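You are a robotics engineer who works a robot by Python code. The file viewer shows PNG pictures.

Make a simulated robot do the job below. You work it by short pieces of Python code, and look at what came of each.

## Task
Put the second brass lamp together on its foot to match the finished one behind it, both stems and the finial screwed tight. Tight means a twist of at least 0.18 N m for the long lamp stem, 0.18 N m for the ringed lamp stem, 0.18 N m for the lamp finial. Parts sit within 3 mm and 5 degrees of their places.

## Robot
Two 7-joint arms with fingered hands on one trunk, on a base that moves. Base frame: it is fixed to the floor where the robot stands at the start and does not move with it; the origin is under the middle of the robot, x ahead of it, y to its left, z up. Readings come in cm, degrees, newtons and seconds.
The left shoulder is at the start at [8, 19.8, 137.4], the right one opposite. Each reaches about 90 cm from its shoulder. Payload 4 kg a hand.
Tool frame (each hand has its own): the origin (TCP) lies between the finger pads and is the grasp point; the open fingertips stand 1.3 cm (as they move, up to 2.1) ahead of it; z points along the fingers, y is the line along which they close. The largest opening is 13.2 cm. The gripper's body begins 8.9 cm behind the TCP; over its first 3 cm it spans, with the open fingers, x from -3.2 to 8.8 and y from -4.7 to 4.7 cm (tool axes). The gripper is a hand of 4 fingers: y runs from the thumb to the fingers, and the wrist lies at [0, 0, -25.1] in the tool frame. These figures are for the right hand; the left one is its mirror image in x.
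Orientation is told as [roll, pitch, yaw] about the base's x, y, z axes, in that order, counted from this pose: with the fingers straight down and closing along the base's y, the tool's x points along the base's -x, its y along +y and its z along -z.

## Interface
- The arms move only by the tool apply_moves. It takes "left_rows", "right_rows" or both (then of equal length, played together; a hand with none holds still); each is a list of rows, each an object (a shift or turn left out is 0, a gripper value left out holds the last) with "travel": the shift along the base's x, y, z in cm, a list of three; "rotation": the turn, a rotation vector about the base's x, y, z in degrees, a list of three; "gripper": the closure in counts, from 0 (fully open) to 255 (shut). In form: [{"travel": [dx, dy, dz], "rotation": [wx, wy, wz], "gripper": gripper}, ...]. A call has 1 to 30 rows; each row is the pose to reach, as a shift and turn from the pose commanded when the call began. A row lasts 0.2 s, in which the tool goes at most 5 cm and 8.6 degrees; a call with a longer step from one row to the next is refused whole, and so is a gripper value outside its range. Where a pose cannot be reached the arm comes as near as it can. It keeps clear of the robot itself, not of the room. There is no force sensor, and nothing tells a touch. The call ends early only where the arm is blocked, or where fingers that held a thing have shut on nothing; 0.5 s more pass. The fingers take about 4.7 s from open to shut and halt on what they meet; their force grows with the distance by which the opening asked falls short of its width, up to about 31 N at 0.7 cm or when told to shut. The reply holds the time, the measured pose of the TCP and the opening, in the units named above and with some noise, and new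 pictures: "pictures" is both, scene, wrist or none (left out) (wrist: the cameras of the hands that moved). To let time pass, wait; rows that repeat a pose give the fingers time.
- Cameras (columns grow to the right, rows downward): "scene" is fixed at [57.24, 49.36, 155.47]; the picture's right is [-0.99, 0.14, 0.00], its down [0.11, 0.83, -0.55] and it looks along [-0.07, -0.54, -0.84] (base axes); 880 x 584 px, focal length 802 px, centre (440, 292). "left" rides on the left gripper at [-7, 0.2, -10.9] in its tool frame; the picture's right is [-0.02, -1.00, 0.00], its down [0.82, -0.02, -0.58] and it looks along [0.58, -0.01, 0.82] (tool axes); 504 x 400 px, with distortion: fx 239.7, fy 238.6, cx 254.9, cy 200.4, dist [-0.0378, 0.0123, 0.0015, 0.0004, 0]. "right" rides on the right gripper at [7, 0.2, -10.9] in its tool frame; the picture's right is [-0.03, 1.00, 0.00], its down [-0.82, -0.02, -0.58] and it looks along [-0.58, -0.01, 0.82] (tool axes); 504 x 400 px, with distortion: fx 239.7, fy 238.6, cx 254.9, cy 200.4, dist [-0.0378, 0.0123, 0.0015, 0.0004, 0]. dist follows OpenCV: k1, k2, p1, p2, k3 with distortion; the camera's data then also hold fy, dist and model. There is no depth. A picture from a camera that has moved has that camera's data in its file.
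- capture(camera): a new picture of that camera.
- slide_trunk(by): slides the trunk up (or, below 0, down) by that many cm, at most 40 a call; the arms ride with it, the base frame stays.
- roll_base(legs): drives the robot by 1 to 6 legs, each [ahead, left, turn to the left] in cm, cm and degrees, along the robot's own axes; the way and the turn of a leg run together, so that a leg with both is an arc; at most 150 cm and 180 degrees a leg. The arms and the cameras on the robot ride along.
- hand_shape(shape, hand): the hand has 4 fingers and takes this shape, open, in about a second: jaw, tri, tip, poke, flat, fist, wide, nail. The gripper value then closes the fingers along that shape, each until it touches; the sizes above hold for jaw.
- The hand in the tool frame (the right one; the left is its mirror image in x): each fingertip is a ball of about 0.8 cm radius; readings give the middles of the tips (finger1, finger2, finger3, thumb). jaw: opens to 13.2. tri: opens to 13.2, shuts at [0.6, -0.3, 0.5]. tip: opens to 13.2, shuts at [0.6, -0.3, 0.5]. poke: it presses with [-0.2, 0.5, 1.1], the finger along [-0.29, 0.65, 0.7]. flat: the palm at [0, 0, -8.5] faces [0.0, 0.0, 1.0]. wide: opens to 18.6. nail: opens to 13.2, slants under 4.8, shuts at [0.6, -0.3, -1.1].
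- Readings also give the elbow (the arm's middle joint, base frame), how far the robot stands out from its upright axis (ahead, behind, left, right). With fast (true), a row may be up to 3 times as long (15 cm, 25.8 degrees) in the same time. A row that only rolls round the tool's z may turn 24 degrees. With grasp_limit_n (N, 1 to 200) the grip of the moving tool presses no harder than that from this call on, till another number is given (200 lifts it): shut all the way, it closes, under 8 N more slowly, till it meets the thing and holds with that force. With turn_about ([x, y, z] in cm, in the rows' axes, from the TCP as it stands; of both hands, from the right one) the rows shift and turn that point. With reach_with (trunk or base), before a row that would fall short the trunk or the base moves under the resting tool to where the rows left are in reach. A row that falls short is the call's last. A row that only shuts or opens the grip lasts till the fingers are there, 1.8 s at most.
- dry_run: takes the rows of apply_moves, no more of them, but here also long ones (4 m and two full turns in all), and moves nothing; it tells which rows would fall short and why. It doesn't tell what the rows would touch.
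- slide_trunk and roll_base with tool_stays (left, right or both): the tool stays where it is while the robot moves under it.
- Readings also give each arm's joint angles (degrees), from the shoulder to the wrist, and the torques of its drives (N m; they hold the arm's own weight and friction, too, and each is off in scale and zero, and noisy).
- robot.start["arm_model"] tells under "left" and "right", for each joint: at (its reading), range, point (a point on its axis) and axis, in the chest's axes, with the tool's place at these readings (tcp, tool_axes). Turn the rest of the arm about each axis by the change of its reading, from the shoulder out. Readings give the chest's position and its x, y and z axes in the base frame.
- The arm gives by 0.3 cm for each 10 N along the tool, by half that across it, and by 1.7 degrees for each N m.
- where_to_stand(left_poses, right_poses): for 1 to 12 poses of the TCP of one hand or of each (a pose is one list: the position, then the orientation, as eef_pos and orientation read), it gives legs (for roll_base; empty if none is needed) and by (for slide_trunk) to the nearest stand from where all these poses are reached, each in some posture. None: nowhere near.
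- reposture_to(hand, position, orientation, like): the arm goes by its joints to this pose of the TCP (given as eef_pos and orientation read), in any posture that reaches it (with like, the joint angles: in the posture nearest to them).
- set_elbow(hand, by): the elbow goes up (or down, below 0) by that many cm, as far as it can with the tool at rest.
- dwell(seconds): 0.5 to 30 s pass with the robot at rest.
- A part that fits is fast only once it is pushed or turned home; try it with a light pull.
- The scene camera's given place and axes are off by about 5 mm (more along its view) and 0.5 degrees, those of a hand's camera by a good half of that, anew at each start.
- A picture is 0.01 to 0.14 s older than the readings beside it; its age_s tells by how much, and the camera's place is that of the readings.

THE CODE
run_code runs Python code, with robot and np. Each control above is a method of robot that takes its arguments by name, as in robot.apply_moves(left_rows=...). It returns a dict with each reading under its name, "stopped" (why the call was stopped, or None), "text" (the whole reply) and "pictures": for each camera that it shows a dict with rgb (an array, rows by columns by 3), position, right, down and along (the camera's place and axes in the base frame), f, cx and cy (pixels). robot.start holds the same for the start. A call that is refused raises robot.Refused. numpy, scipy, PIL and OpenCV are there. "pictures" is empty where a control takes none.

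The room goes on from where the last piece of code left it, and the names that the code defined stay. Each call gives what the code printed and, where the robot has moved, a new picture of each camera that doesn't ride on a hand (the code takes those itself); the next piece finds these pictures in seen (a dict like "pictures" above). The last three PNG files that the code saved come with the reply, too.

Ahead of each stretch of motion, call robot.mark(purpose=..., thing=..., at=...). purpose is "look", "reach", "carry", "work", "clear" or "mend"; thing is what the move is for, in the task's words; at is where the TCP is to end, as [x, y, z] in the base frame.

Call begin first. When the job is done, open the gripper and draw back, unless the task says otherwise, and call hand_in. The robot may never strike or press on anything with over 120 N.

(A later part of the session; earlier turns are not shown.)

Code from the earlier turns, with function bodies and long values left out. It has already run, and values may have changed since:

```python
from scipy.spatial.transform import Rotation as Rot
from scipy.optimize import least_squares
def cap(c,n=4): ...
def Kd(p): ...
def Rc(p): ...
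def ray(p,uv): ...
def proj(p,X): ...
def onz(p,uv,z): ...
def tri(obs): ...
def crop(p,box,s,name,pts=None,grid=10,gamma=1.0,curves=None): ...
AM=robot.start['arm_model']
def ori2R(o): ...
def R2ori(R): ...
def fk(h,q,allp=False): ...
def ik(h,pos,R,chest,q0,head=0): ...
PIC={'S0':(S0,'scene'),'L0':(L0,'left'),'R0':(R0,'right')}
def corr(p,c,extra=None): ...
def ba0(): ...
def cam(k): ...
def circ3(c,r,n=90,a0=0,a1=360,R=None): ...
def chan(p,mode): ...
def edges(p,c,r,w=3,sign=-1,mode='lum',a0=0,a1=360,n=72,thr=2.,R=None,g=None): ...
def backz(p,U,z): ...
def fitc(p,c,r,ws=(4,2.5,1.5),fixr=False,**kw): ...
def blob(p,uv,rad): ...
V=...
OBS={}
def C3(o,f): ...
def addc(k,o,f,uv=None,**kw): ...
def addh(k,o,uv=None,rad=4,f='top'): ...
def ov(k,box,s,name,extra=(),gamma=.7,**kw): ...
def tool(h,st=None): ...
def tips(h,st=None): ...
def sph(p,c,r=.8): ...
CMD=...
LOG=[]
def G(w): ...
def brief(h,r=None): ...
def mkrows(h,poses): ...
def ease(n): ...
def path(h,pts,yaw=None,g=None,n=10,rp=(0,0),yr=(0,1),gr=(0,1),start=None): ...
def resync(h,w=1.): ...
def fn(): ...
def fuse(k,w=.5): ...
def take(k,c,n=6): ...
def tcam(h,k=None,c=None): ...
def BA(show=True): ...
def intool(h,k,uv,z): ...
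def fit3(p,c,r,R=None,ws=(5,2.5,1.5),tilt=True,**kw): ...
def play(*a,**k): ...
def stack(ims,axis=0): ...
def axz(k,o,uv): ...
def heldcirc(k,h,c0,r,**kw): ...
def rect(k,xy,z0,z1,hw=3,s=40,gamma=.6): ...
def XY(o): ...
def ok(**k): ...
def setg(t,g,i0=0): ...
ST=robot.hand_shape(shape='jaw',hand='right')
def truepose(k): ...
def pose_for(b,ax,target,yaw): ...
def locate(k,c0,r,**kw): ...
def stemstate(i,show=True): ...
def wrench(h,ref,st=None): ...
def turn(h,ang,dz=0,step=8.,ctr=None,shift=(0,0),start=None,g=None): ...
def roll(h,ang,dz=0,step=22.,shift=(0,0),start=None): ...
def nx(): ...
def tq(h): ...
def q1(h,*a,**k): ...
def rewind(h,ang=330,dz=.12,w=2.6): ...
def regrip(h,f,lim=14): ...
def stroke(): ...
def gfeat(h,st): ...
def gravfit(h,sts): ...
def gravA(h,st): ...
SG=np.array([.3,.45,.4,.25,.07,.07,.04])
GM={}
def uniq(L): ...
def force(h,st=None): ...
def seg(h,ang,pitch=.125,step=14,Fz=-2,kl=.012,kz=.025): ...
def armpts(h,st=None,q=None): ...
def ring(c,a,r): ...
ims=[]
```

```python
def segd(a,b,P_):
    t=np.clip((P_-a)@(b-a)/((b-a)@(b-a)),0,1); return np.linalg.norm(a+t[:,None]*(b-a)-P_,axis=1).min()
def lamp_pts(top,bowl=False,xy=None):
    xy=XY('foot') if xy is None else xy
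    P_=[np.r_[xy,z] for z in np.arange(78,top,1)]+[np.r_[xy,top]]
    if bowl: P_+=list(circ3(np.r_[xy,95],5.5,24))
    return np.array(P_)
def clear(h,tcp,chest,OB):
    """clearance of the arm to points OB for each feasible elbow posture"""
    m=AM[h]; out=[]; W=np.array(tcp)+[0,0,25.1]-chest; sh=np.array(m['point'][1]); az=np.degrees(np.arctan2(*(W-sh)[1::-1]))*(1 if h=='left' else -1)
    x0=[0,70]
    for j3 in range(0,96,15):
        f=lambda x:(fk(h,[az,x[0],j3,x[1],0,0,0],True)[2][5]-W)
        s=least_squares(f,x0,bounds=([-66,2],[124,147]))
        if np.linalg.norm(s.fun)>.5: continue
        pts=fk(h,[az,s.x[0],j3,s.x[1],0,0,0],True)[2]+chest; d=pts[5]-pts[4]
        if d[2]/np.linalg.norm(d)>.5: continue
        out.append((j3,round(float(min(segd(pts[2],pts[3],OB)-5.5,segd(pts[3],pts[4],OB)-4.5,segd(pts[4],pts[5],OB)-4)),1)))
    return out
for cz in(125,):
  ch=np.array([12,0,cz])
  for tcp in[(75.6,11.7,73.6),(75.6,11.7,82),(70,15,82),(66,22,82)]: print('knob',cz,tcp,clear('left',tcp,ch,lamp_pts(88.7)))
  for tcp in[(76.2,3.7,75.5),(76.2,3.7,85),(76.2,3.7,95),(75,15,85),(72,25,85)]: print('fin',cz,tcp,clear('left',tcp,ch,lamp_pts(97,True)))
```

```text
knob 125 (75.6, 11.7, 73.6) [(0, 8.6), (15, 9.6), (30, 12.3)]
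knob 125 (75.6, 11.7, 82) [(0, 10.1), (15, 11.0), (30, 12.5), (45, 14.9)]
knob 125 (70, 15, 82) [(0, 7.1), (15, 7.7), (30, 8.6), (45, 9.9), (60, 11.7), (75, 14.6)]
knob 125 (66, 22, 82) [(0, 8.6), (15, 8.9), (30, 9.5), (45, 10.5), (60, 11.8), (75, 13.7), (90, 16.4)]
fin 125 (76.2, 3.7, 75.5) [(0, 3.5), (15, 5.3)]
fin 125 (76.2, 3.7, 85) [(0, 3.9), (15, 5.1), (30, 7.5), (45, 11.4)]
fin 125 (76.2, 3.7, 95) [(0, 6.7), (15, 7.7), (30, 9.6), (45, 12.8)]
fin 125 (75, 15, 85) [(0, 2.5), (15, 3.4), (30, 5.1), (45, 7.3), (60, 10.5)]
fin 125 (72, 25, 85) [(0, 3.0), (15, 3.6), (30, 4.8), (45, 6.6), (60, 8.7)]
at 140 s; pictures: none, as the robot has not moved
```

```python
def handsph(h,w):
    y=w/2+.8; s=1 if h=='right' else -1; S_=[]
    yd=np.interp(y,[.8,3,7.4],[2.2,4.1,7.4]); yk=np.interp(y,[.8,3,7.4],[4.4,5.2,6.6])
    for sx in(-1.8,1.8):
        for sy in(-1,1):
            for a,z,r in[(y,.5,.8),(yd,-1,1),((yd+yk)/2,-2.7,1),(yk,-4.4,1.1),((yk+3.5)/2,-6.6,1.1)]: S_.append((sx,sy*a,z,r))
    S_+=[(0,a,-11.5,3.2) for a in(-1.8,1.8)]+[(s*7.6,0,-11.8,1.9),(s*5,0,-12.5,1.2),(-s*4.3,0,-10,1.3),(-s*4.3,0,-12,1.3),(0,0,-17,3.2),(0,0,-21,3.8),(0,0,-25.1,5.2)]
    return np.array(S_)
def cyl(P_,xy,r,z0,z1):
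    dr=np.linalg.norm(P_[:,:2]-xy,axis=1)-r; dz=np.maximum(z0-P_[:,2],P_[:,2]-z1)
    return np.hypot(np.maximum(dr,0),np.maximum(dz,0))+np.minimum(np.maximum(dr,dz),0)
OBST={'ref':[(XY('ref'),6,72,76.8),(XY('ref'),1.6,72,102.6),(XY('ref'),2.5,85,88),(XY('ref'),5.6,93,95.3)],'lamp':[(XY('foot'),6,72,76.8),(XY('foot'),1.55,72,85.3),(XY('foot'),.4,72,88.7)],
'fin':[(XY('fin'),1.53,72,76),(XY('fin'),1,72,77),(XY('fin'),.4,72,78.5)],'knob':[(XY('knob'),2.45,72,74.3)],'ring':[(XY('ring'),1.45,72,77.7),(XY('ring'),.35,72,81.1)],'bowl':[(XY('bowl'),5.6,72,74.3)],'pestle':[(np.array([51,-27.5]),2.3,82,125)]}
def check(h,t,w):
    S_=handsph(h,w); best={}
    for i,(p,R,_) in enumerate(t):
        P_=p+S_[:,:3]@R.T
        D={k:np.min([cyl(P_,*c) for c in v],0) for k,v in OBST.items()}; D['wall']=82.3-P_[:,0]
        D['slab']=np.linalg.norm(np.maximum(np.c_[38-P_[:,0],P_[:,1]+22.5,P_[:,2]-82.5],0),axis=1)
        for k,d in D.items(): best[k]=min(best.get(k,(99,0)),(round(float((d-S_[:,3]).min()),1),i))
    print(h,{k:v for k,v in best.items() if v[0]<4}); return best
p,R_=CMD['right']
tr=[(p,R_,G(3.8))]+path('right',[(*XY('foot'),88),(*XY('foot'),94),(*XY('foot'),95),(48,9,93),(47.5,-14,91),(*XY('ring'),85)],yaw=-80,n=23,yr=(.4,1))
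tl=[(*CMD['left'],None)]+setg(path('left',[(60,40,84),(74,24,85),(*XY('knob'),86),(*XY('knob'),81)],yaw=-145,n=23),G(5.2))
check('right',tr,3.8);check('left',tl[:12],13);check('left',tl[12:],5.2);print(ok(left=tl,right=tr));print(np.array([a for a,_,_ in tr]))
```

```text
right {'lamp': (0.8, 0), 'ring': (3.7, 23), 'pestle': (3.9, 23), 'slab': (3.6, 23)}
left {}
left {'fin': (3.5, 10), 'wall': (0.8, 6)}
right hand would fall short: row 15 (row 15: joint 3, 6 at its end (1 is at the shoulder); short by 1.0 cm and 0.0 degrees; another posture of the arm reaches the last pose; with reach_with the robot looks for a place from which the rows are in reach)
left fingertips at the last pose, as now bent (base frame): [[78.3, 4.8, 80.5], [81.3, 6.8, 80.5], [72.9, 18.6, 80.6], [69.8, 16.6, 80.6]]
right fingertips at the last pose, as now bent (base frame): [[48.0, -14.4, 84.8], [48.5, -18.0, 84.7], [47.4, -18.2, 84.7], [46.0, -14.6, 84.7]]
False
[[ 48.16  11.29  80.97]
 [ 48.16  11.29  81.2 ]
 [ 48.17  11.3   81.86]
 [ 48.17  11.31  82.89]
 [ 48.18  11.31  84.22]
 [ 48.19  11.31  85.73]
 [ 48.19  11.29  87.33]
 [ 48.19  11.22  88.89]
 [ 48.19  11.03  90.3 ]
 [ 48.17  10.65  91.45]
 [ 48.15   9.94  92.29]
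 [ 48.11   8.78  92.78]
 [ 48.05   7.05  92.92]
 [ 47.98   4.71  92.73]
 [ 47.89   1.79  92.25]
 [ 47.8   -1.56  91.55]
 [ 47.71  -5.07  90.67]
 [ 47.62  -8.45  89.67]
 [ 47.55 -11.36  88.6 ]
 [ 47.49 -13.59  87.54]
 [ 47.45 -15.07  86.55]
 [ 47.43 -15.87  85.74]
 [ 47.42 -16.22  85.2 ]
 [ 47.42 -16.3   85.  ]]
at 140 s; pictures: scene
```

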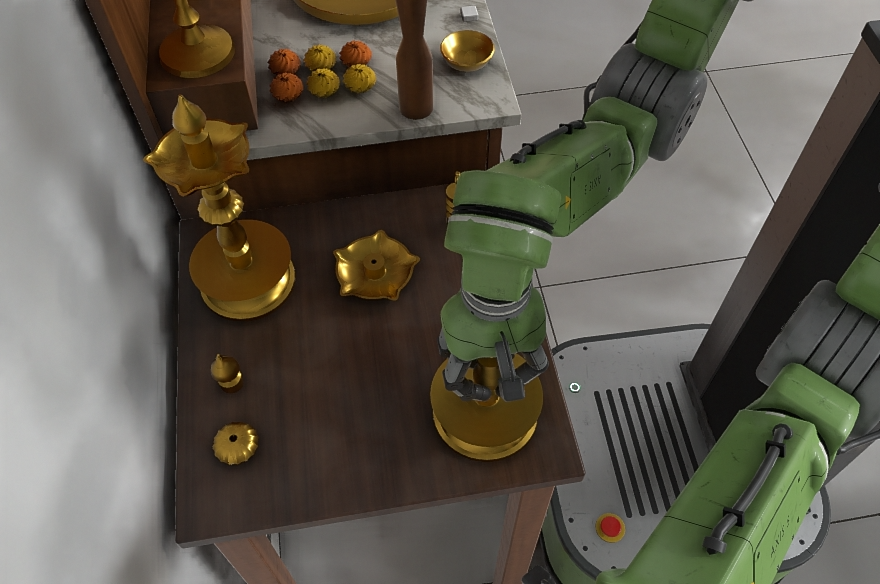

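```python
tr=[(p,R_,G(3.8))]+path('right',[(*XY('foot'),87),(*XY('foot'),90),(*XY('foot'),90),(48,9,89),(47.5,-14,88),(*XY('ring'),85)],yaw=-80,n=23,yr=(.5,1))
tl=[(*CMD['left'],None)]+setg(path('left',[(60,40,84),(72,24,85),(74.5,12.5,86),(*XY('knob'),81)],yaw=-147,n=23,yr=(0,.85)),G(5.2))
check('right',tr,3.8);check('left',tl[:12],13);check('left',tl[12:],5.2);assert ok(left=tl,right=tr)
robot.mark(purpose='reach',thing='fluted lamp knob',at=[*XY('knob'),73.5])
play(left=tl,right=tr,grasp_limit_n=200)
take('L50','left');take('R50','right');take('S50','scene')
ov('L50',(0,0,504,400),3,fn(),grid=0,extra=[circ3(C3('knob','top'),.42),circ3([*XY('knob'),73.1],2.45)])
ov('R50',(0,0,504,400),2,fn(),grid=0,extra=[circ3(C3('ring','top'),1.4)])
ov('S50',(410,310,560,480),6,fn(),grid=0,extra=[circ3([*XY('foot'),85.26],1.42),circ3(C3('foot','rim'),5.81)])
```

```text
right {'lamp': (0.8, 0), 'ring': (3.7, 22), 'pestle': (3.9, 23), 'slab': (3.6, 23)}
left {}
left {'fin': (3.5, 10), 'wall': (1.2, 10)}
t146.5 left stop=None pos [75.6, 11.76, 81.07] cmd [75.57 11.69 81.  ] ori [-0.3, -0.1, -146.7] w 5.1 chest [12.13, 0.02, 125.26]
   tips [[-1.91, 3.42, 0.39], [1.84, 3.25, 0.6], [1.78, -3.31, 0.51], [-1.89, -3.36, 0.54]]
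   q [-8.3, 34.9, 21.3, 42.8, 42.5, -123.1, -5.8] tq [-0.24, 17.95, 12.56, 6.15, 0.13, 0.09, -0.11]
t146.5 right stop=None pos [47.55, -16.34, 85.05] cmd [ 47.42 -16.3   85.  ] ori [-0.2, 0.2, -80.2] w 3.89 chest [12.13, 0.02, 125.26]
   tips [[1.77, 2.73, 0.52], [-1.74, 2.71, 0.46], [-1.82, -2.68, 0.57], [1.91, -2.68, 0.48]]
   q [-6.9, -51.3, 80.7, 83.4, 119.6, 148.5, 116.5] tq [0.59, 5.26, 12.26, 4.63, 0.15, -0.02, -0.01]
at 146 s; pictures: scene, p46.png, p47.png, p48.png
```

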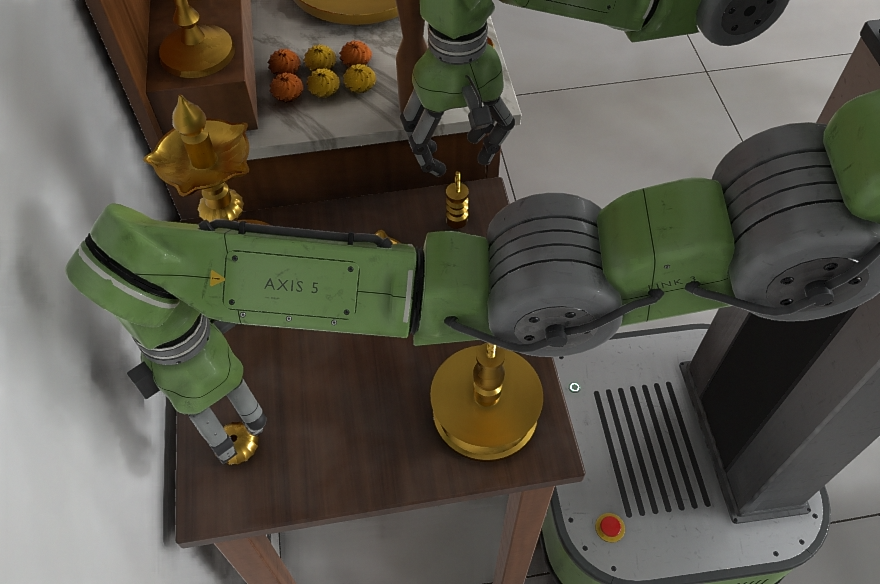

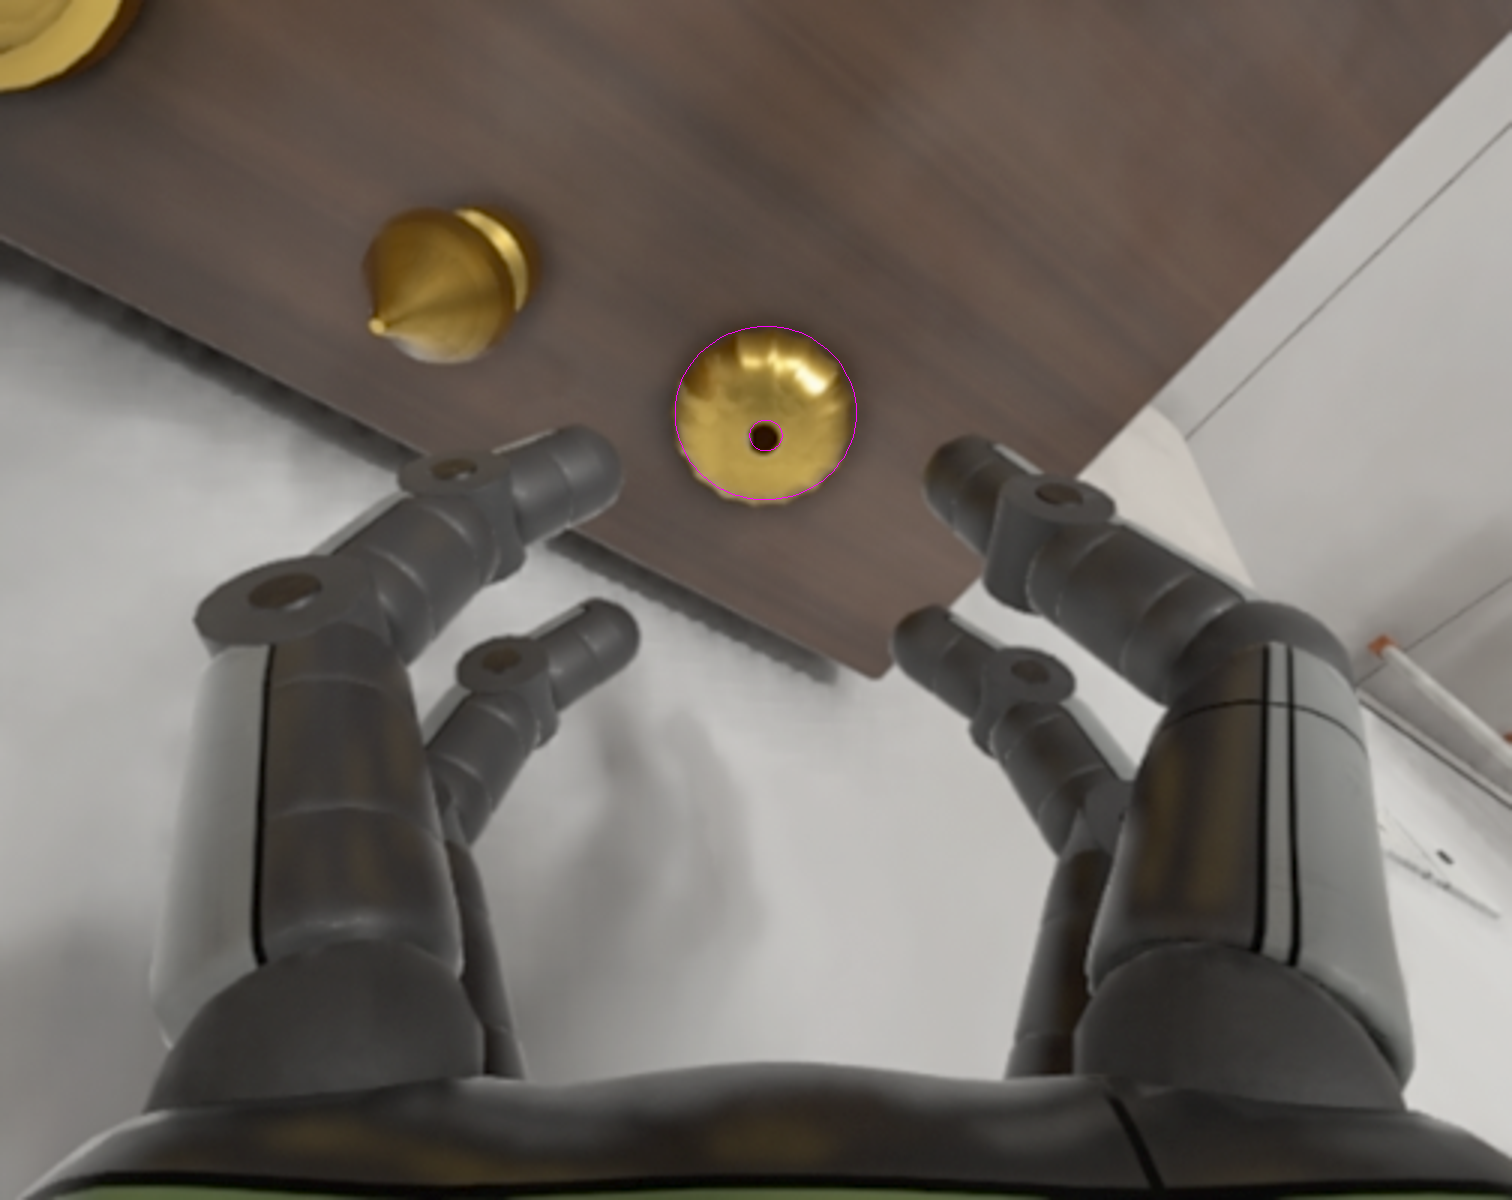

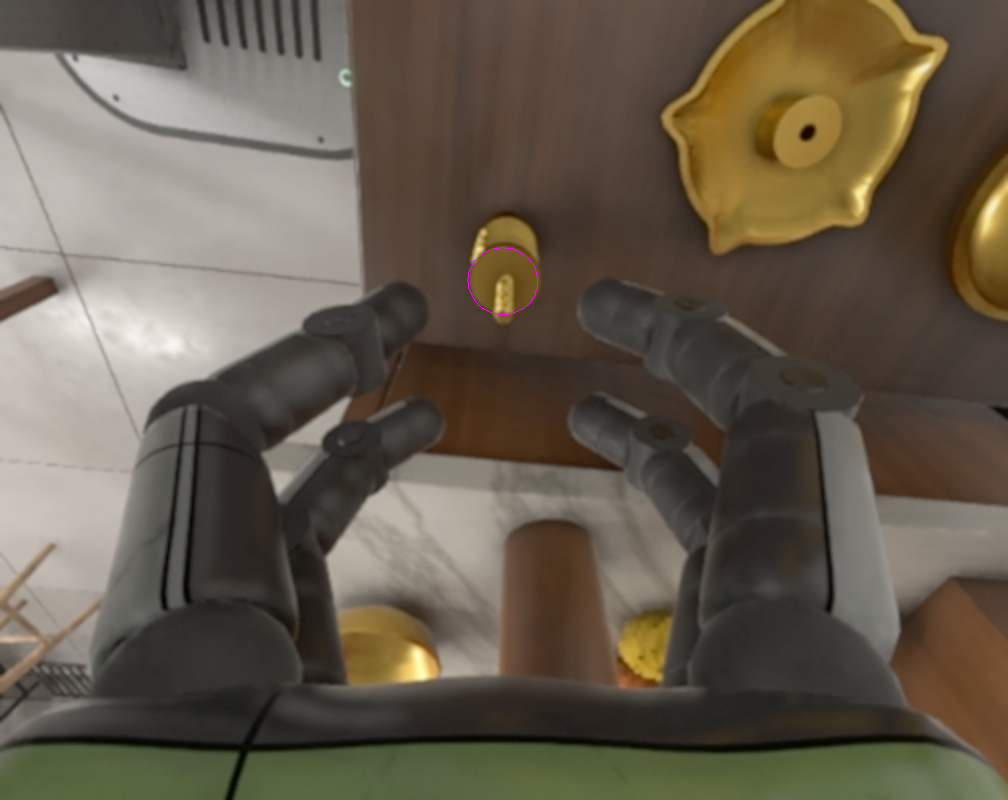

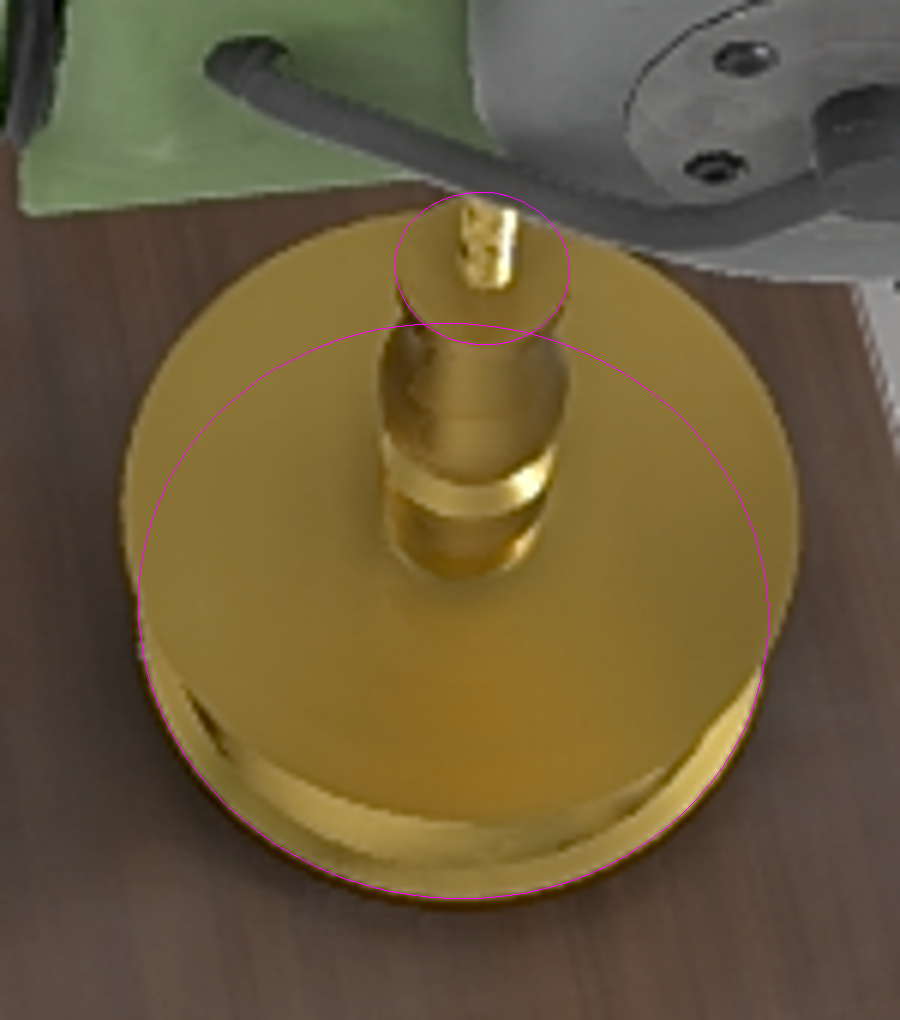

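```python
addh('L50','knob',None,8);addc('R50','ring','top',ws=(2,1.5,1),sign=0);addh('R50','bowl',None,7)
V['fin_tip_z']=78.44
OBS['L50','fin','tip.']=('p',np.array([377.5/3-.5,326/3-.5]),.5);OBS['S0','fin','tip.']=('p',np.array([217.8,354.6]),.6);OBS['R2','fin','tip.']=('p',np.array([347.3,297.5]),1.)
BA()
tp,tR=truepose('L50');print(tp,R2ori(tR)); CMD['left']=[tp,ori2R(.6*R2ori(tR)+.4*R2ori(CMD['left'][1]))]
t=path('left',[(*XY('knob'),78),(*XY('knob'),73.58)],n=9);check('left',t,5.1);assert ok(left=t)
play(left=t);take('L51','left');print(force('left'))
u=blob(PIC['L51'][0],proj(cam('L51'),C3('knob','top'))[0],12);c=intool('left','L51',u,-.7);print(u,c)
assert np.abs(c[:2]).max()<.3
play(left=[(*CMD['left'],255)],grasp_limit_n=12);take('L52','left');print(force('left'))
u=blob(PIC['L52'][0],u,12);print(u,intool('left','L52',u,-.7))
stack([ov(k,(150,100,360,270),4,None,grid=0) for k in('L51','L52')],1)
```

```text
L50 knob [254.17 145.55] [75.66 11.69 74.28]
R50 ring top [ 47.49 -16.22  77.7 ] 1.419 46 56
R50 bowl [403.44  65.97] [58.82 -9.34 74.28]
scene [-0.34  0.38  1.51 -0.34  0.56 -0.08] [0.2  0.2  0.12 0.12 0.12 0.08]
left [-0.05 -0.21 -0.08 -0.03 -0.14  0.19] [0.04 0.04 0.06 0.09 0.09 0.08]
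right [ 0.16  0.02 -0.21 -0.07 -0.2   0.32] [0.03 0.04 0.06 0.07 0.07 0.09]
foot_x 48.23±0.03; foot_y 11.35±0.03; plate_x 63.76±0.03; plate_y 8.92±0.03; knob_x 75.60±0.04; knob_y 11.69±0.04; bowl_x 58.72±0.04; bowl_y -9.40±0.03; long_x 45.06±0.02; long_y -2.09±0.02; ring_x 47.44±0.03; ring_y -16.30±0.03; fin_x 76.37±0.08; fin_y 3.72±0.07; ref_x 74.44±0.05; ref_y -10.16±0.04; foot_top_z 76.10±0.06; foot_top_r 1.69±0.01; foot_rim_z 72.69±0.07; foot_rim_r 5.81±0.01; plate_rim_z 72.58±0.07; plate_rim_r 6.01±0.01; plate_top_z 73.45±0.07; knob_top_z 74.28±0.07; bowl_top_z 74.28±0.07; long_top_z 79.49±0.06; long_top_r 1.42±0.01; ring_top_z 77.70±0.08; ring_top_r 1.41±0.01; ref_rim_z 76.77±0.07; ref_rim_r 6.03±0.02; pl_x 48.26±0.03; pl_y 11.40±0.03; pl_rim_z 76.79±0.07; pl_rim_r 6.01±0.02; fin_tip_z 78.50±0.14
cost 75.93161665258307
   res R2 fin tip p [-0.12  0.64]
[75.6  11.79 81.01] [  -0.28   -0.08 -146.62]
left {'fin': (0.5, 8), 'knob': (0.5, 6), 'wall': (1.2, 0)}
t148.7 left stop=None pos [75.55, 11.6, 73.57] cmd [75.6  11.69 73.58] ori [-0.2, 0.1, -146.7] w 5.1 chest [12.13, 0.02, 125.26]
   tips [[-1.91, 3.42, 0.39], [1.84, 3.25, 0.6], [1.78, -3.31, 0.51], [-1.89, -3.36, 0.54]]
   q [-8.4, 40.2, 9.5, 36.9, 32.7, -104.6, -15.4] tq [-0.05, 18.44, 11.98, 5.55, 0.12, 0.12, -0.07]
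[ 0.2   0.02 -0.41 -0.01]
[256.84 201.83] [ 0.02 -0.04 -0.7 ]
t151.1 left stop=None pos [75.59, 11.66, 73.63] cmd [75.6  11.69 73.58] ori [-0.1, 0.1, -146.7] w 1.02 chest [12.17, 0.03, 125.25]
   tips [[-1.85, 0.36, 0.14], [1.84, 0.56, 0.18], [1.83, -0.59, 0.23], [-1.93, -0.89, 0.32]]
   q [-8.4, 40.1, 9.6, 37.0, 32.8, -104.8, -15.4] tq [0.0, 19.86, 13.06, 6.28, 0.13, 0.13, -0.09]
[ 0.3  -0.01  1.95  0.01]
[254.06 211.69] [ 0.68  0.09 -0.7 ]
at 151 s; pictures: scene, p49.png
```

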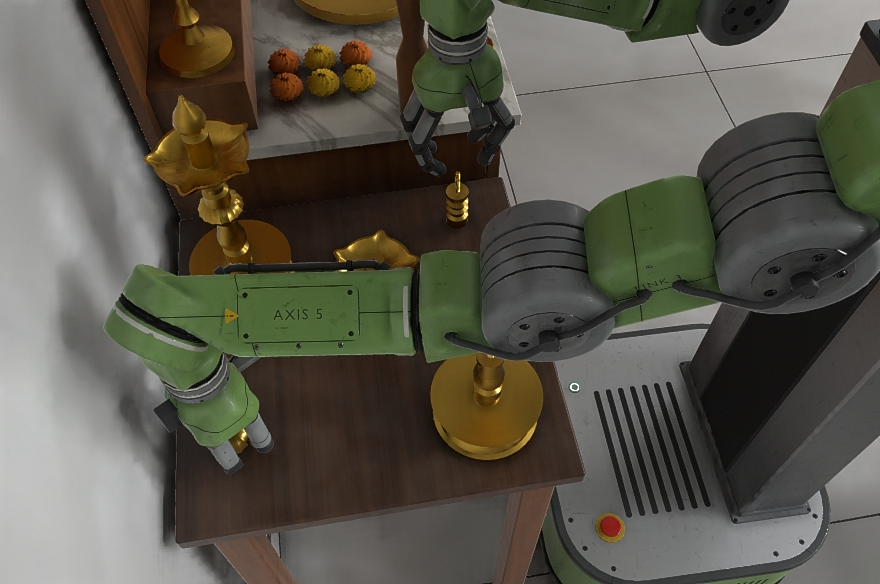

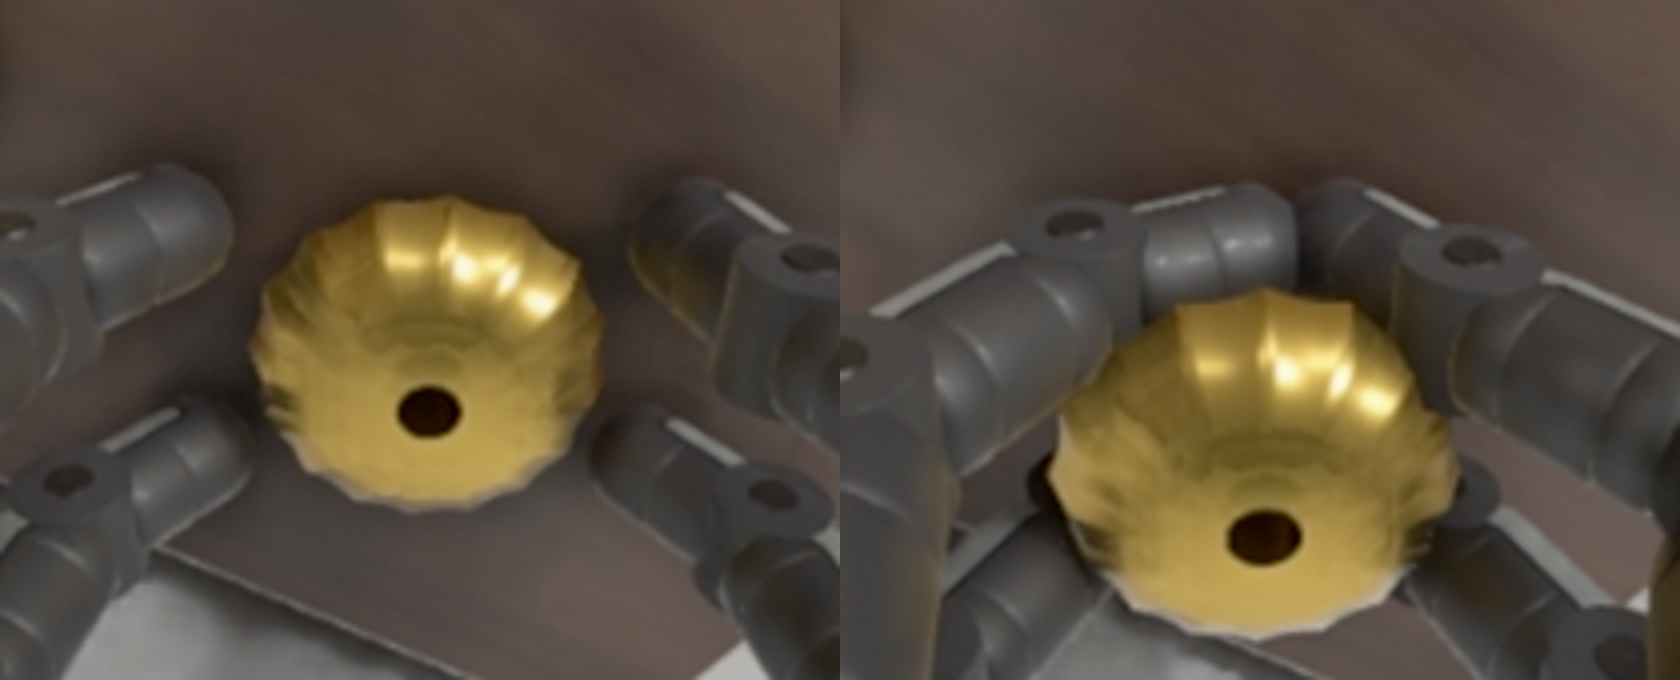

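```python
ov('L51',(200,140,315,235),12,fn(),grid=10,gamma=.8);ov('L52',(198,165,313,265),12,fn(),grid=10,gamma=.8)
print(blob(PIC['L52'][0],(255.5,234),13))
for k,z in(('L51',-.7),('L52',-2.9)): print(fit3(tcam('left',k),[0,0,z],.42,ws=(5,3,1.5),sign=1,mode='lum',tilt=False))
```

```text
[255.54 232.78]
(array([ 0.02, -0.04, -0.78]), array([0., 0., 1.]), 182)
(array([ 0.05,  0.03, -3.12]), array([0., 0., 1.]), 172)
at 151 s; pictures: p50.png, p51.png
```

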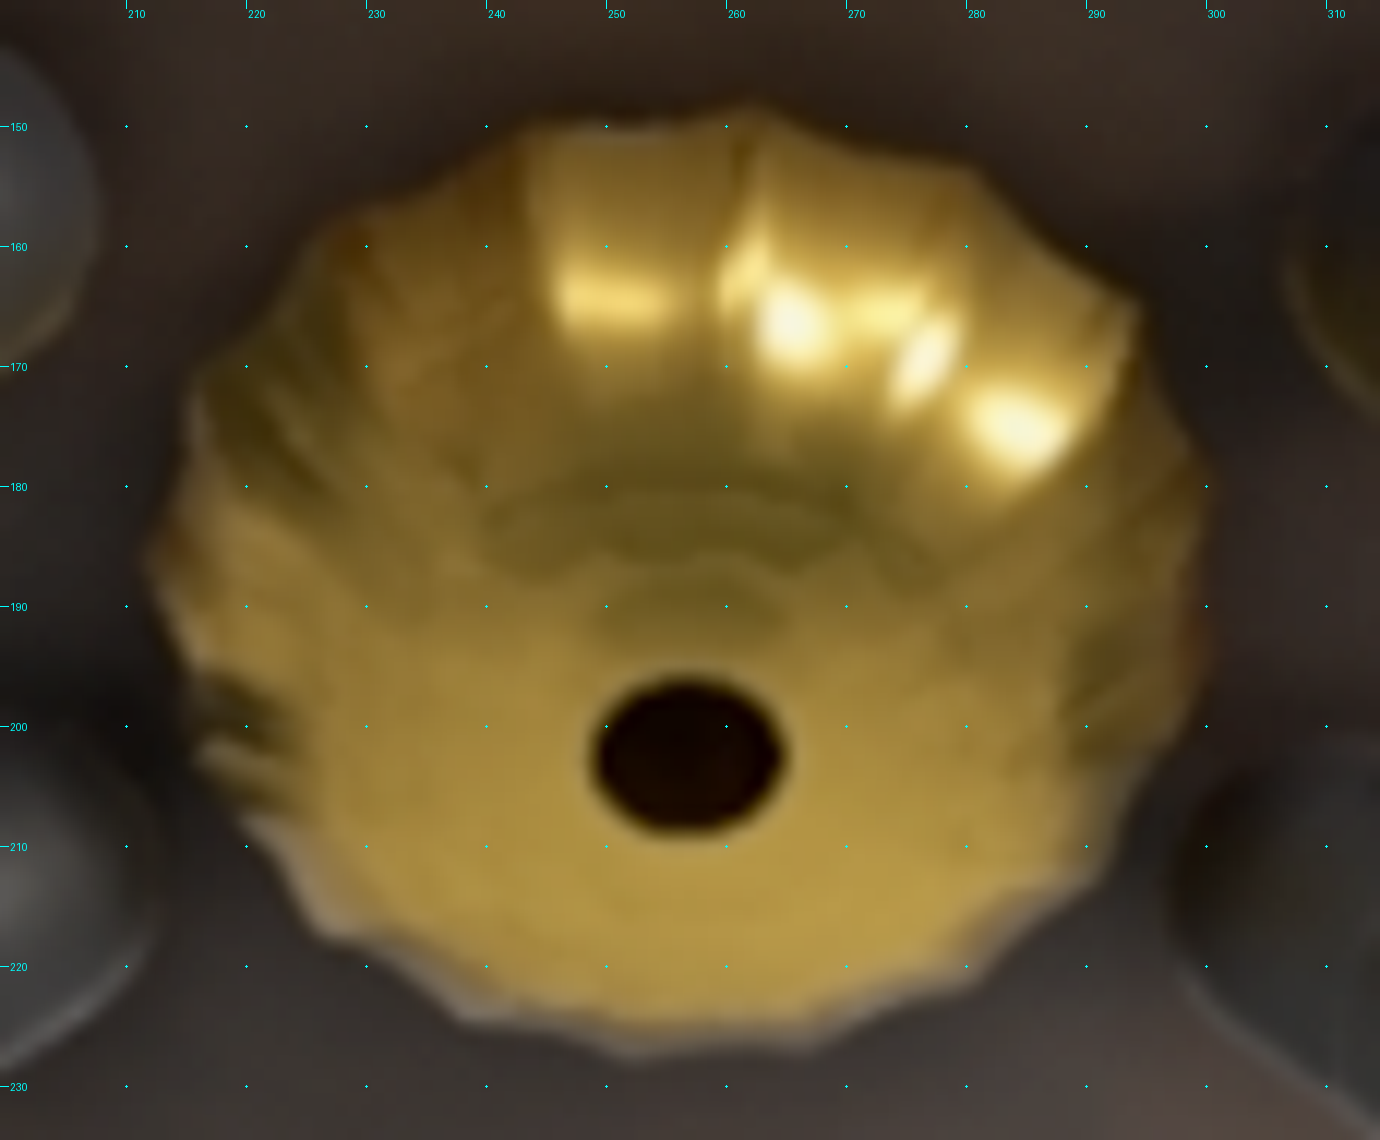

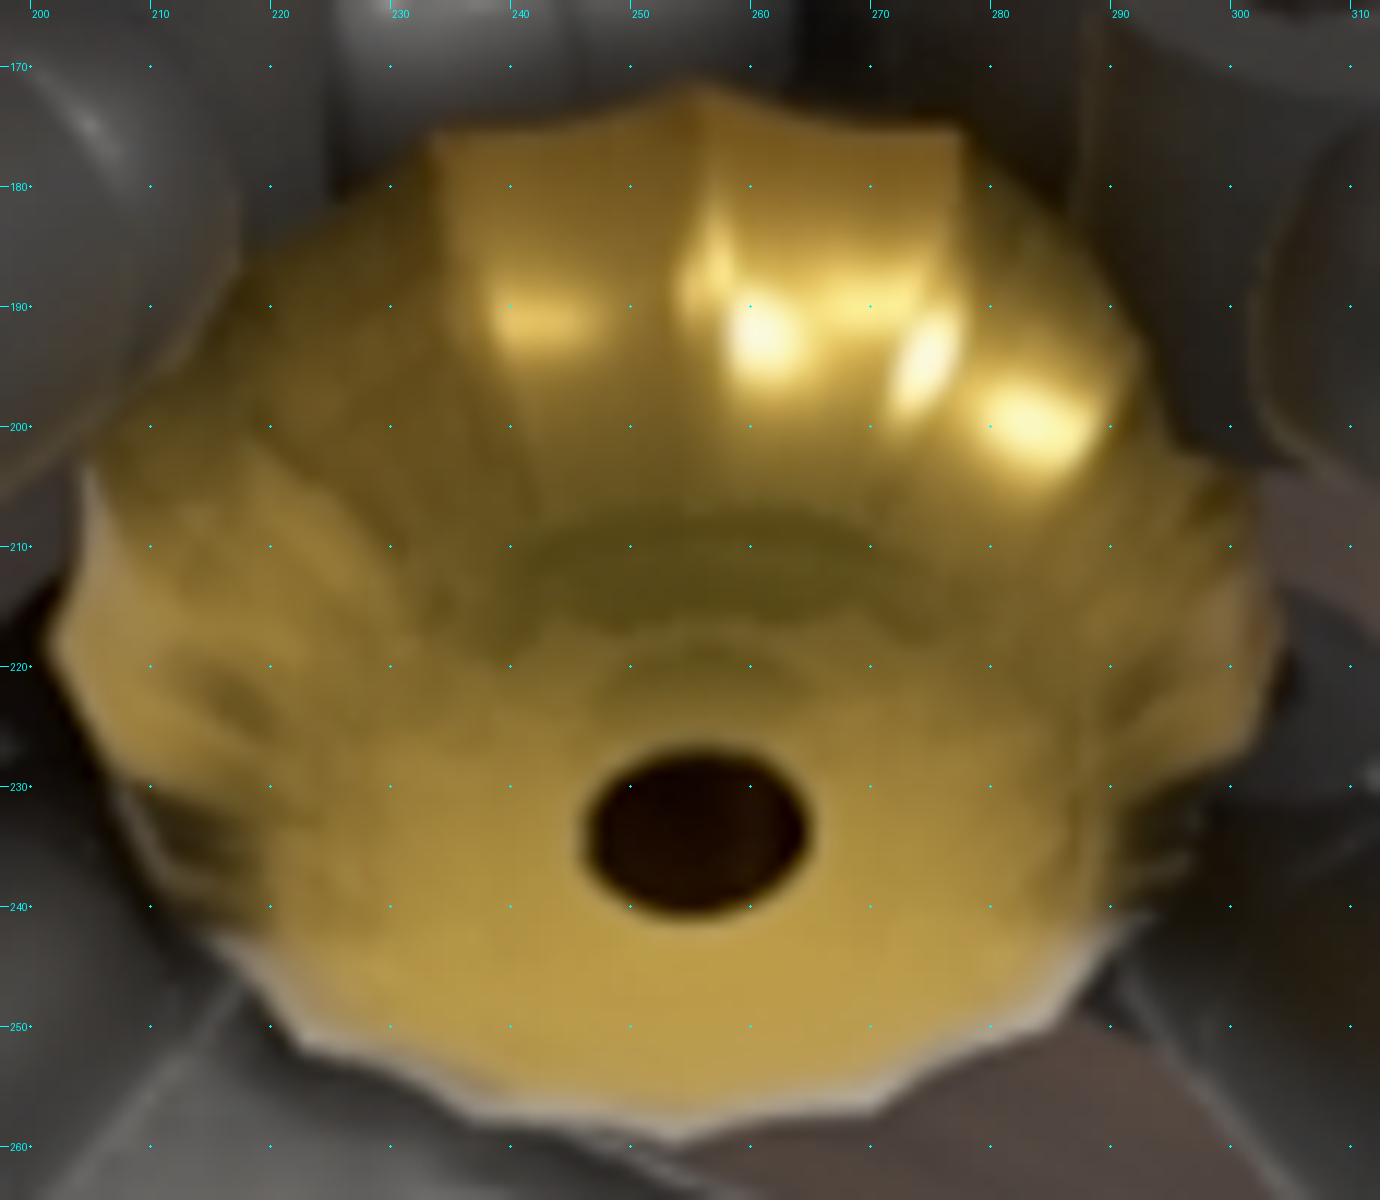

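```python
K51=np.array([(243.5,149.3),(262.5,147.8),(280.5,153.3),(294.7,164.5),(301,180),(300.8,196),(291,213),(280,221.8),(267,227),(252,228),(237.7,224.7),(225.7,217.2),(215.3,202.5),(211,186),(215.5,170),(227,157)])
K52=np.array([(233,175),(255.5,171),(277.8,175),(304.7,217),(297,236.5),(285.5,250.2),(270.3,257.5),(253.5,260),(236.7,258.2),(222.2,252),(210.3,238),(201.2,218),(204,201)])
th=np.radians(np.arange(0,360,3));DIRS=np.c_[np.cos(th),np.sin(th)]
def knobres(T,c,w,a,b_,pts,hole):
    R=Rot.from_rotvec([w[0],w[1],0]).as_matrix(); ph=np.radians(np.arange(-90,91,7.5))
    X=np.concatenate([np.c_[DIRS*(a+b_*np.cos(f)),np.full(len(th),1.19*np.sin(f))] for f in ph])@R.T+c
    h=(proj(T,X)@DIRS.T).max(0); return np.r_[(pts@DIRS.T-h).max(1),2*(proj(T,c+R@[0,0,-1.19])[0]-hole)]
T=tcam('left'); h51=proj(T,[.02,-.04,-.78])[0]
h51=proj(T,fit3(tcam('left','L51'),[0,0,-.7],.42,ws=(5,3,1.5),sign=1,mode='lum',tilt=False)[0])[0];h52=proj(T,fit3(tcam('left','L52'),[0,0,-3],.42,ws=(5,3,1.5),sign=1,mode='lum',tilt=False)[0])[0]
s=least_squares(lambda x:knobres(T,np.r_[x[:2],.49],[0,0],x[2],x[3],K51,h51),[0,0,1.2,1.2],diff_step=None);print(s.x,s.fun);KA,KB=s.x[2:]
for pts,hh,z in((K51,h51,.5),(K52,h52,-1.8)):
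    s=least_squares(lambda x:knobres(T,x[:3],x[3:],KA,KB,pts,hh),[0,0,z,0,0],loss='soft_l1',f_scale=.4);R=Rot.from_rotvec([*s.x[3:],0]).as_matrix()
    print(s.x[:3],np.degrees(s.x[3:]),'axis',np.round(R[:,2]*100,1),'bottom',s.x[:3]+1.19*R[:,2],s.fun, .3*np.sqrt(np.diag(np.linalg.inv(s.jac.T@s.jac))))
```

```text
[ 0.08 -0.04  0.71  1.81] [-0.35 -0.3  -0.08  0.63 -0.16 -0.06 -0.55 -0.2   0.19  0.29  0.41  0.05 -0.74  0.4   0.39  0.11 -0.22  0.05]
[ 0.08 -0.03  0.49] [-0.56  0.13] axis [  0.2   1.  100. ] bottom [ 0.09 -0.02  1.68] [-0.34 -0.3  -0.06  0.7  -0.02  0.1  -0.39 -0.12  0.19  0.18  0.23 -0.19 -0.97  0.26  0.33  0.11 -0.    0.05] [0.02 0.01 0.03 0.01 0.01]
[ 0.33  0.11 -1.7 ] [-4.08  2.66] axis [ 4.6  7.1 99.6] bottom [ 0.38  0.19 -0.51] [-0.25 -0.45  0.24 -0.04 -0.85  0.61  0.4  -0.1  -0.04 -0.01 -2.03  0.46  0.88 -0.11  0.08] [0.03 0.01 0.03 0.01 0.01]
at 151 s; pictures: none, as the robot has not moved
```

```python
robot.mark(purpose='carry',thing='fluted lamp knob',at=[*XY('foot'),86.5])
def trunk(by,**k):
    global ST
    ST=robot.slide_trunk(by=by,**k); LOG.append({a:b for a,b in ST.items() if a!='pictures'})
    for h in('left','right'):
        CMD[h][0]=np.array(ST[h+'_eef_pos']); brief(h)
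trunk(11)
take('L53','left');take('S53','scene');take('R53','right')
stack([ov(k,(170,130,340,280),5,None,grid=0) for k in('L52','L53')],1)
V.update(ls_x=48.22,ls_y=11.35,ls_top_z=85.26,ls_top_r=1.42)
a=fitc(cam('S53'),C3('ls','top'),1.42,fixr=True,sign=0,ws=(1.5,1),thr=1.5);print(a[0],a[1],len(a[2]))
crop(PIC['S53'][0],(460,320,520,380),14,fn(),pts=a[2],gamma=.7,curves=[proj(cam('S53'),circ3([*XY('ls'),88.62],.3))])
```

```text
t153.0 left stop=None pos [75.63, 11.56, 84.67] cmd [75.63 11.56 84.67] ori [-0.2, 0.0, -146.8] w 0.61 chest [12.22, -0.02, 136.06]
   tips [[-1.74, 0.29, 0.21], [1.83, 0.6, 0.34], [1.74, -0.49, 0.31], [-1.77, -0.83, 0.35]]
   q [-8.4, 39.7, 9.9, 37.6, 33.2, -105.6, -15.0] tq [-0.21, 18.94, 13.56, 6.54, 0.16, -0.01, -0.05]
t153.0 right stop=None pos [47.62, -16.39, 96.12] cmd [ 47.62 -16.39  96.12] ori [-0.2, 0.2, -80.2] w 3.89 chest [12.22, -0.02, 136.06]
   tips [[1.77, 2.73, 0.52], [-1.74, 2.71, 0.46], [-1.82, -2.68, 0.57], [1.91, -2.68, 0.48]]
   q [-7.0, -52.2, 82.1, 82.5, 120.3, 147.7, 117.3] tq [0.35, 3.63, 12.39, 4.81, -0.07, 0.1, -0.02]
[48.22 11.37 85.26] 1.4154901937430369 44
at 153 s; pictures: scene, p52.png, p53.png
```

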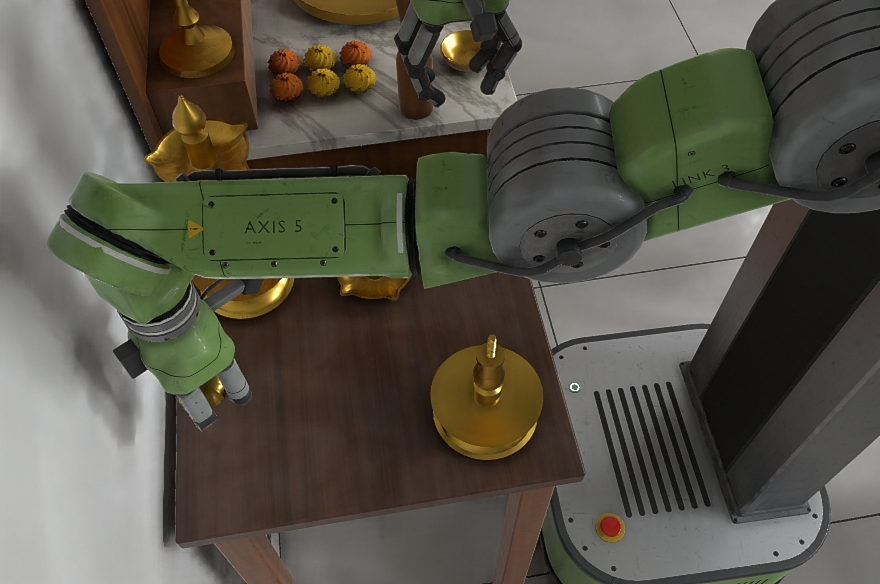

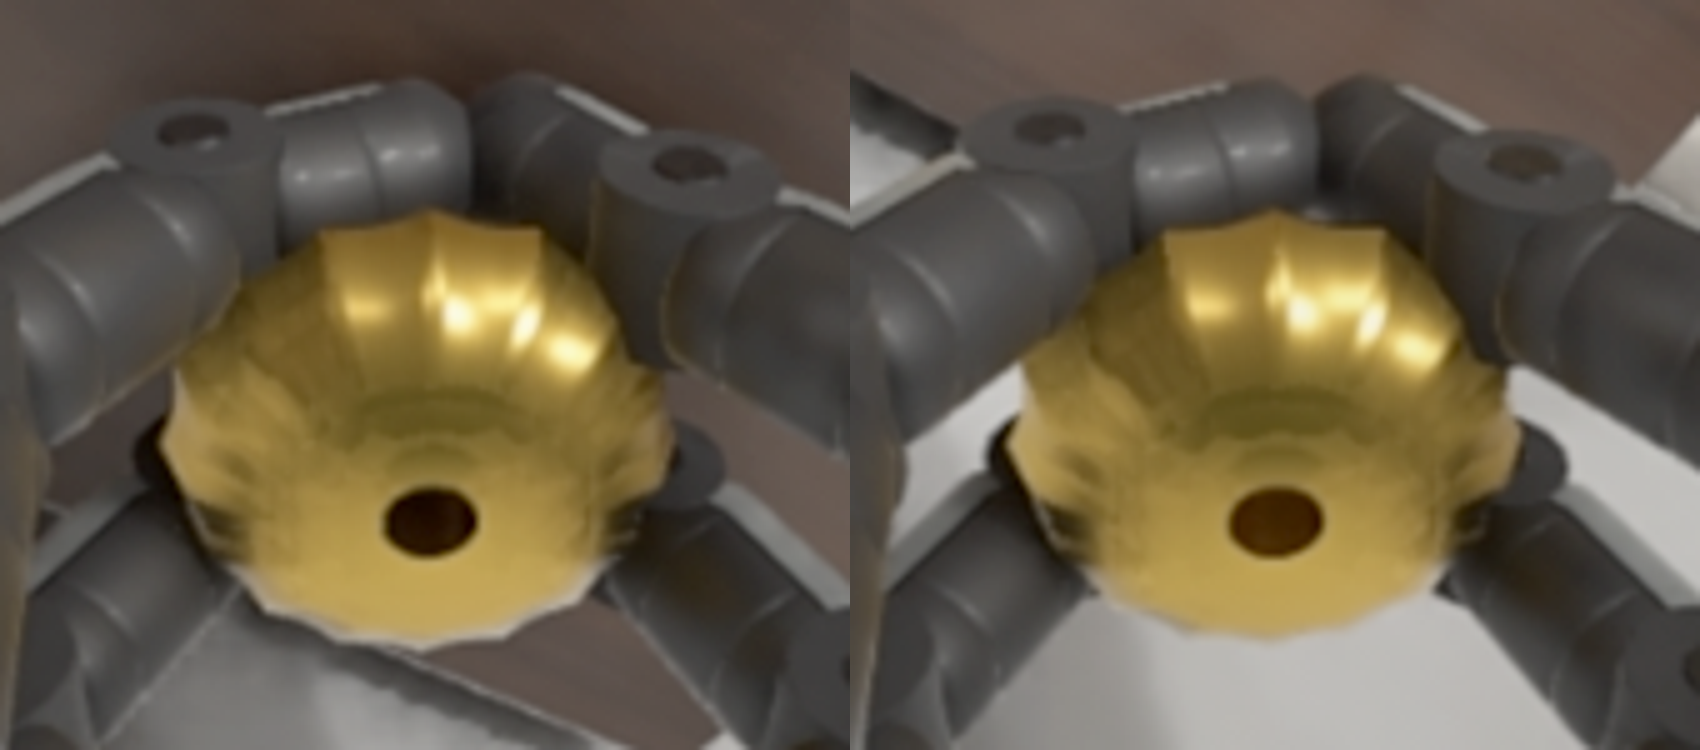

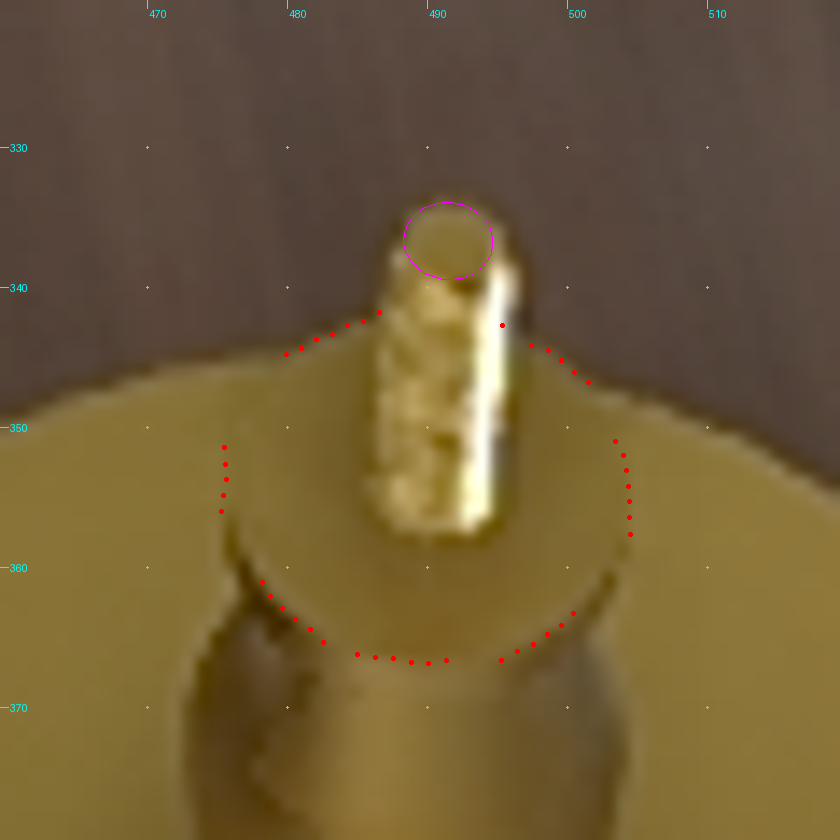

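```python
AX=np.array([48.21,11.36])
tp,tR=truepose('L53');CMD['left'][0]=tp
kb=np.array([.32,.2,-.5]);kax=np.array([.04,.06,1])
tp,tR=pose_for(kb,kax,[*AX,89.0],-90);o=R2ori(tR);print(tp,o)
t=path('left',[(70,11.6,93),(56,11.3,95),(tp[0],tp[1],95),(tp[0],tp[1],94),(tp[0],tp[1],92),tp],yaw=o[2],rp=o[:2],n=26,yr=(.15,.85))
print(np.array([a for a,_,_ in t])[12:]);check('left',t,0);assert ok(left=t)
play(left=t);take('L54','left');take('S54','scene');print(force('left'))
c,m=locate('L54',C3('pl','rim'),6.01,thr=6,ws=(4,2,1.2));tp2,tR2=truepose('L54');print('tcp by plate',C3('pl','rim')-tR2@c,m,'by reading',tp2,R2ori(tR2))
ov('L54',(198,165,313,265),12,fn(),grid=10,gamma=.8);ov('S54',(445,285,545,385),12,fn(),grid=10,extra=[circ3([*AX,89+1.19],2.5),circ3([*AX,89+2.38],.42)])
```

```text
[47.98 11.02 88.53] [ -3.43  -2.28 -89.93]
[[52.36 11.15 94.03]
 [50.87 11.11 93.9 ]
 [49.77 11.08 93.63]
 [49.   11.05 93.24]
 [48.52 11.04 92.75]
 [48.23 11.03 92.19]
 [48.08 11.02 91.59]
 [48.02 11.02 90.96]
 [47.99 11.02 90.34]
 [47.98 11.02 89.77]
 [47.98 11.02 89.26]
 [47.98 11.02 88.87]
 [47.98 11.02 88.62]
 [47.98 11.02 88.53]]
left {'lamp': (0.3, 22), 'wall': (1.6, 0)}
t159.2 left stop=None pos [48.1, 11.01, 88.59] cmd [47.98 11.02 88.53] ori [-3.3, -2.1, -90.1] w 0.48 chest [12.01, 0.02, 136.41]
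   tips [[-1.82, 0.31, 0.29], [1.73, 0.55, 0.3], [1.73, -0.6, 0.3], [-1.91, -0.75, 0.34]]
   q [-14.9, -42.3, 71.0, 73.0, 51.1, -131.6, 63.4] tq [0.16, 4.88, 11.74, 6.76, 0.21, 0.13, -0.03]
[ 0.01  0.19  2.96 -0.06]
tcp by plate [47.89 11.03 88.51] 113 by reading [47.93 11.03 88.57] [ -3.39  -2.06 -90.04]
at 159 s; pictures: scene, p54.png, p55.png
```

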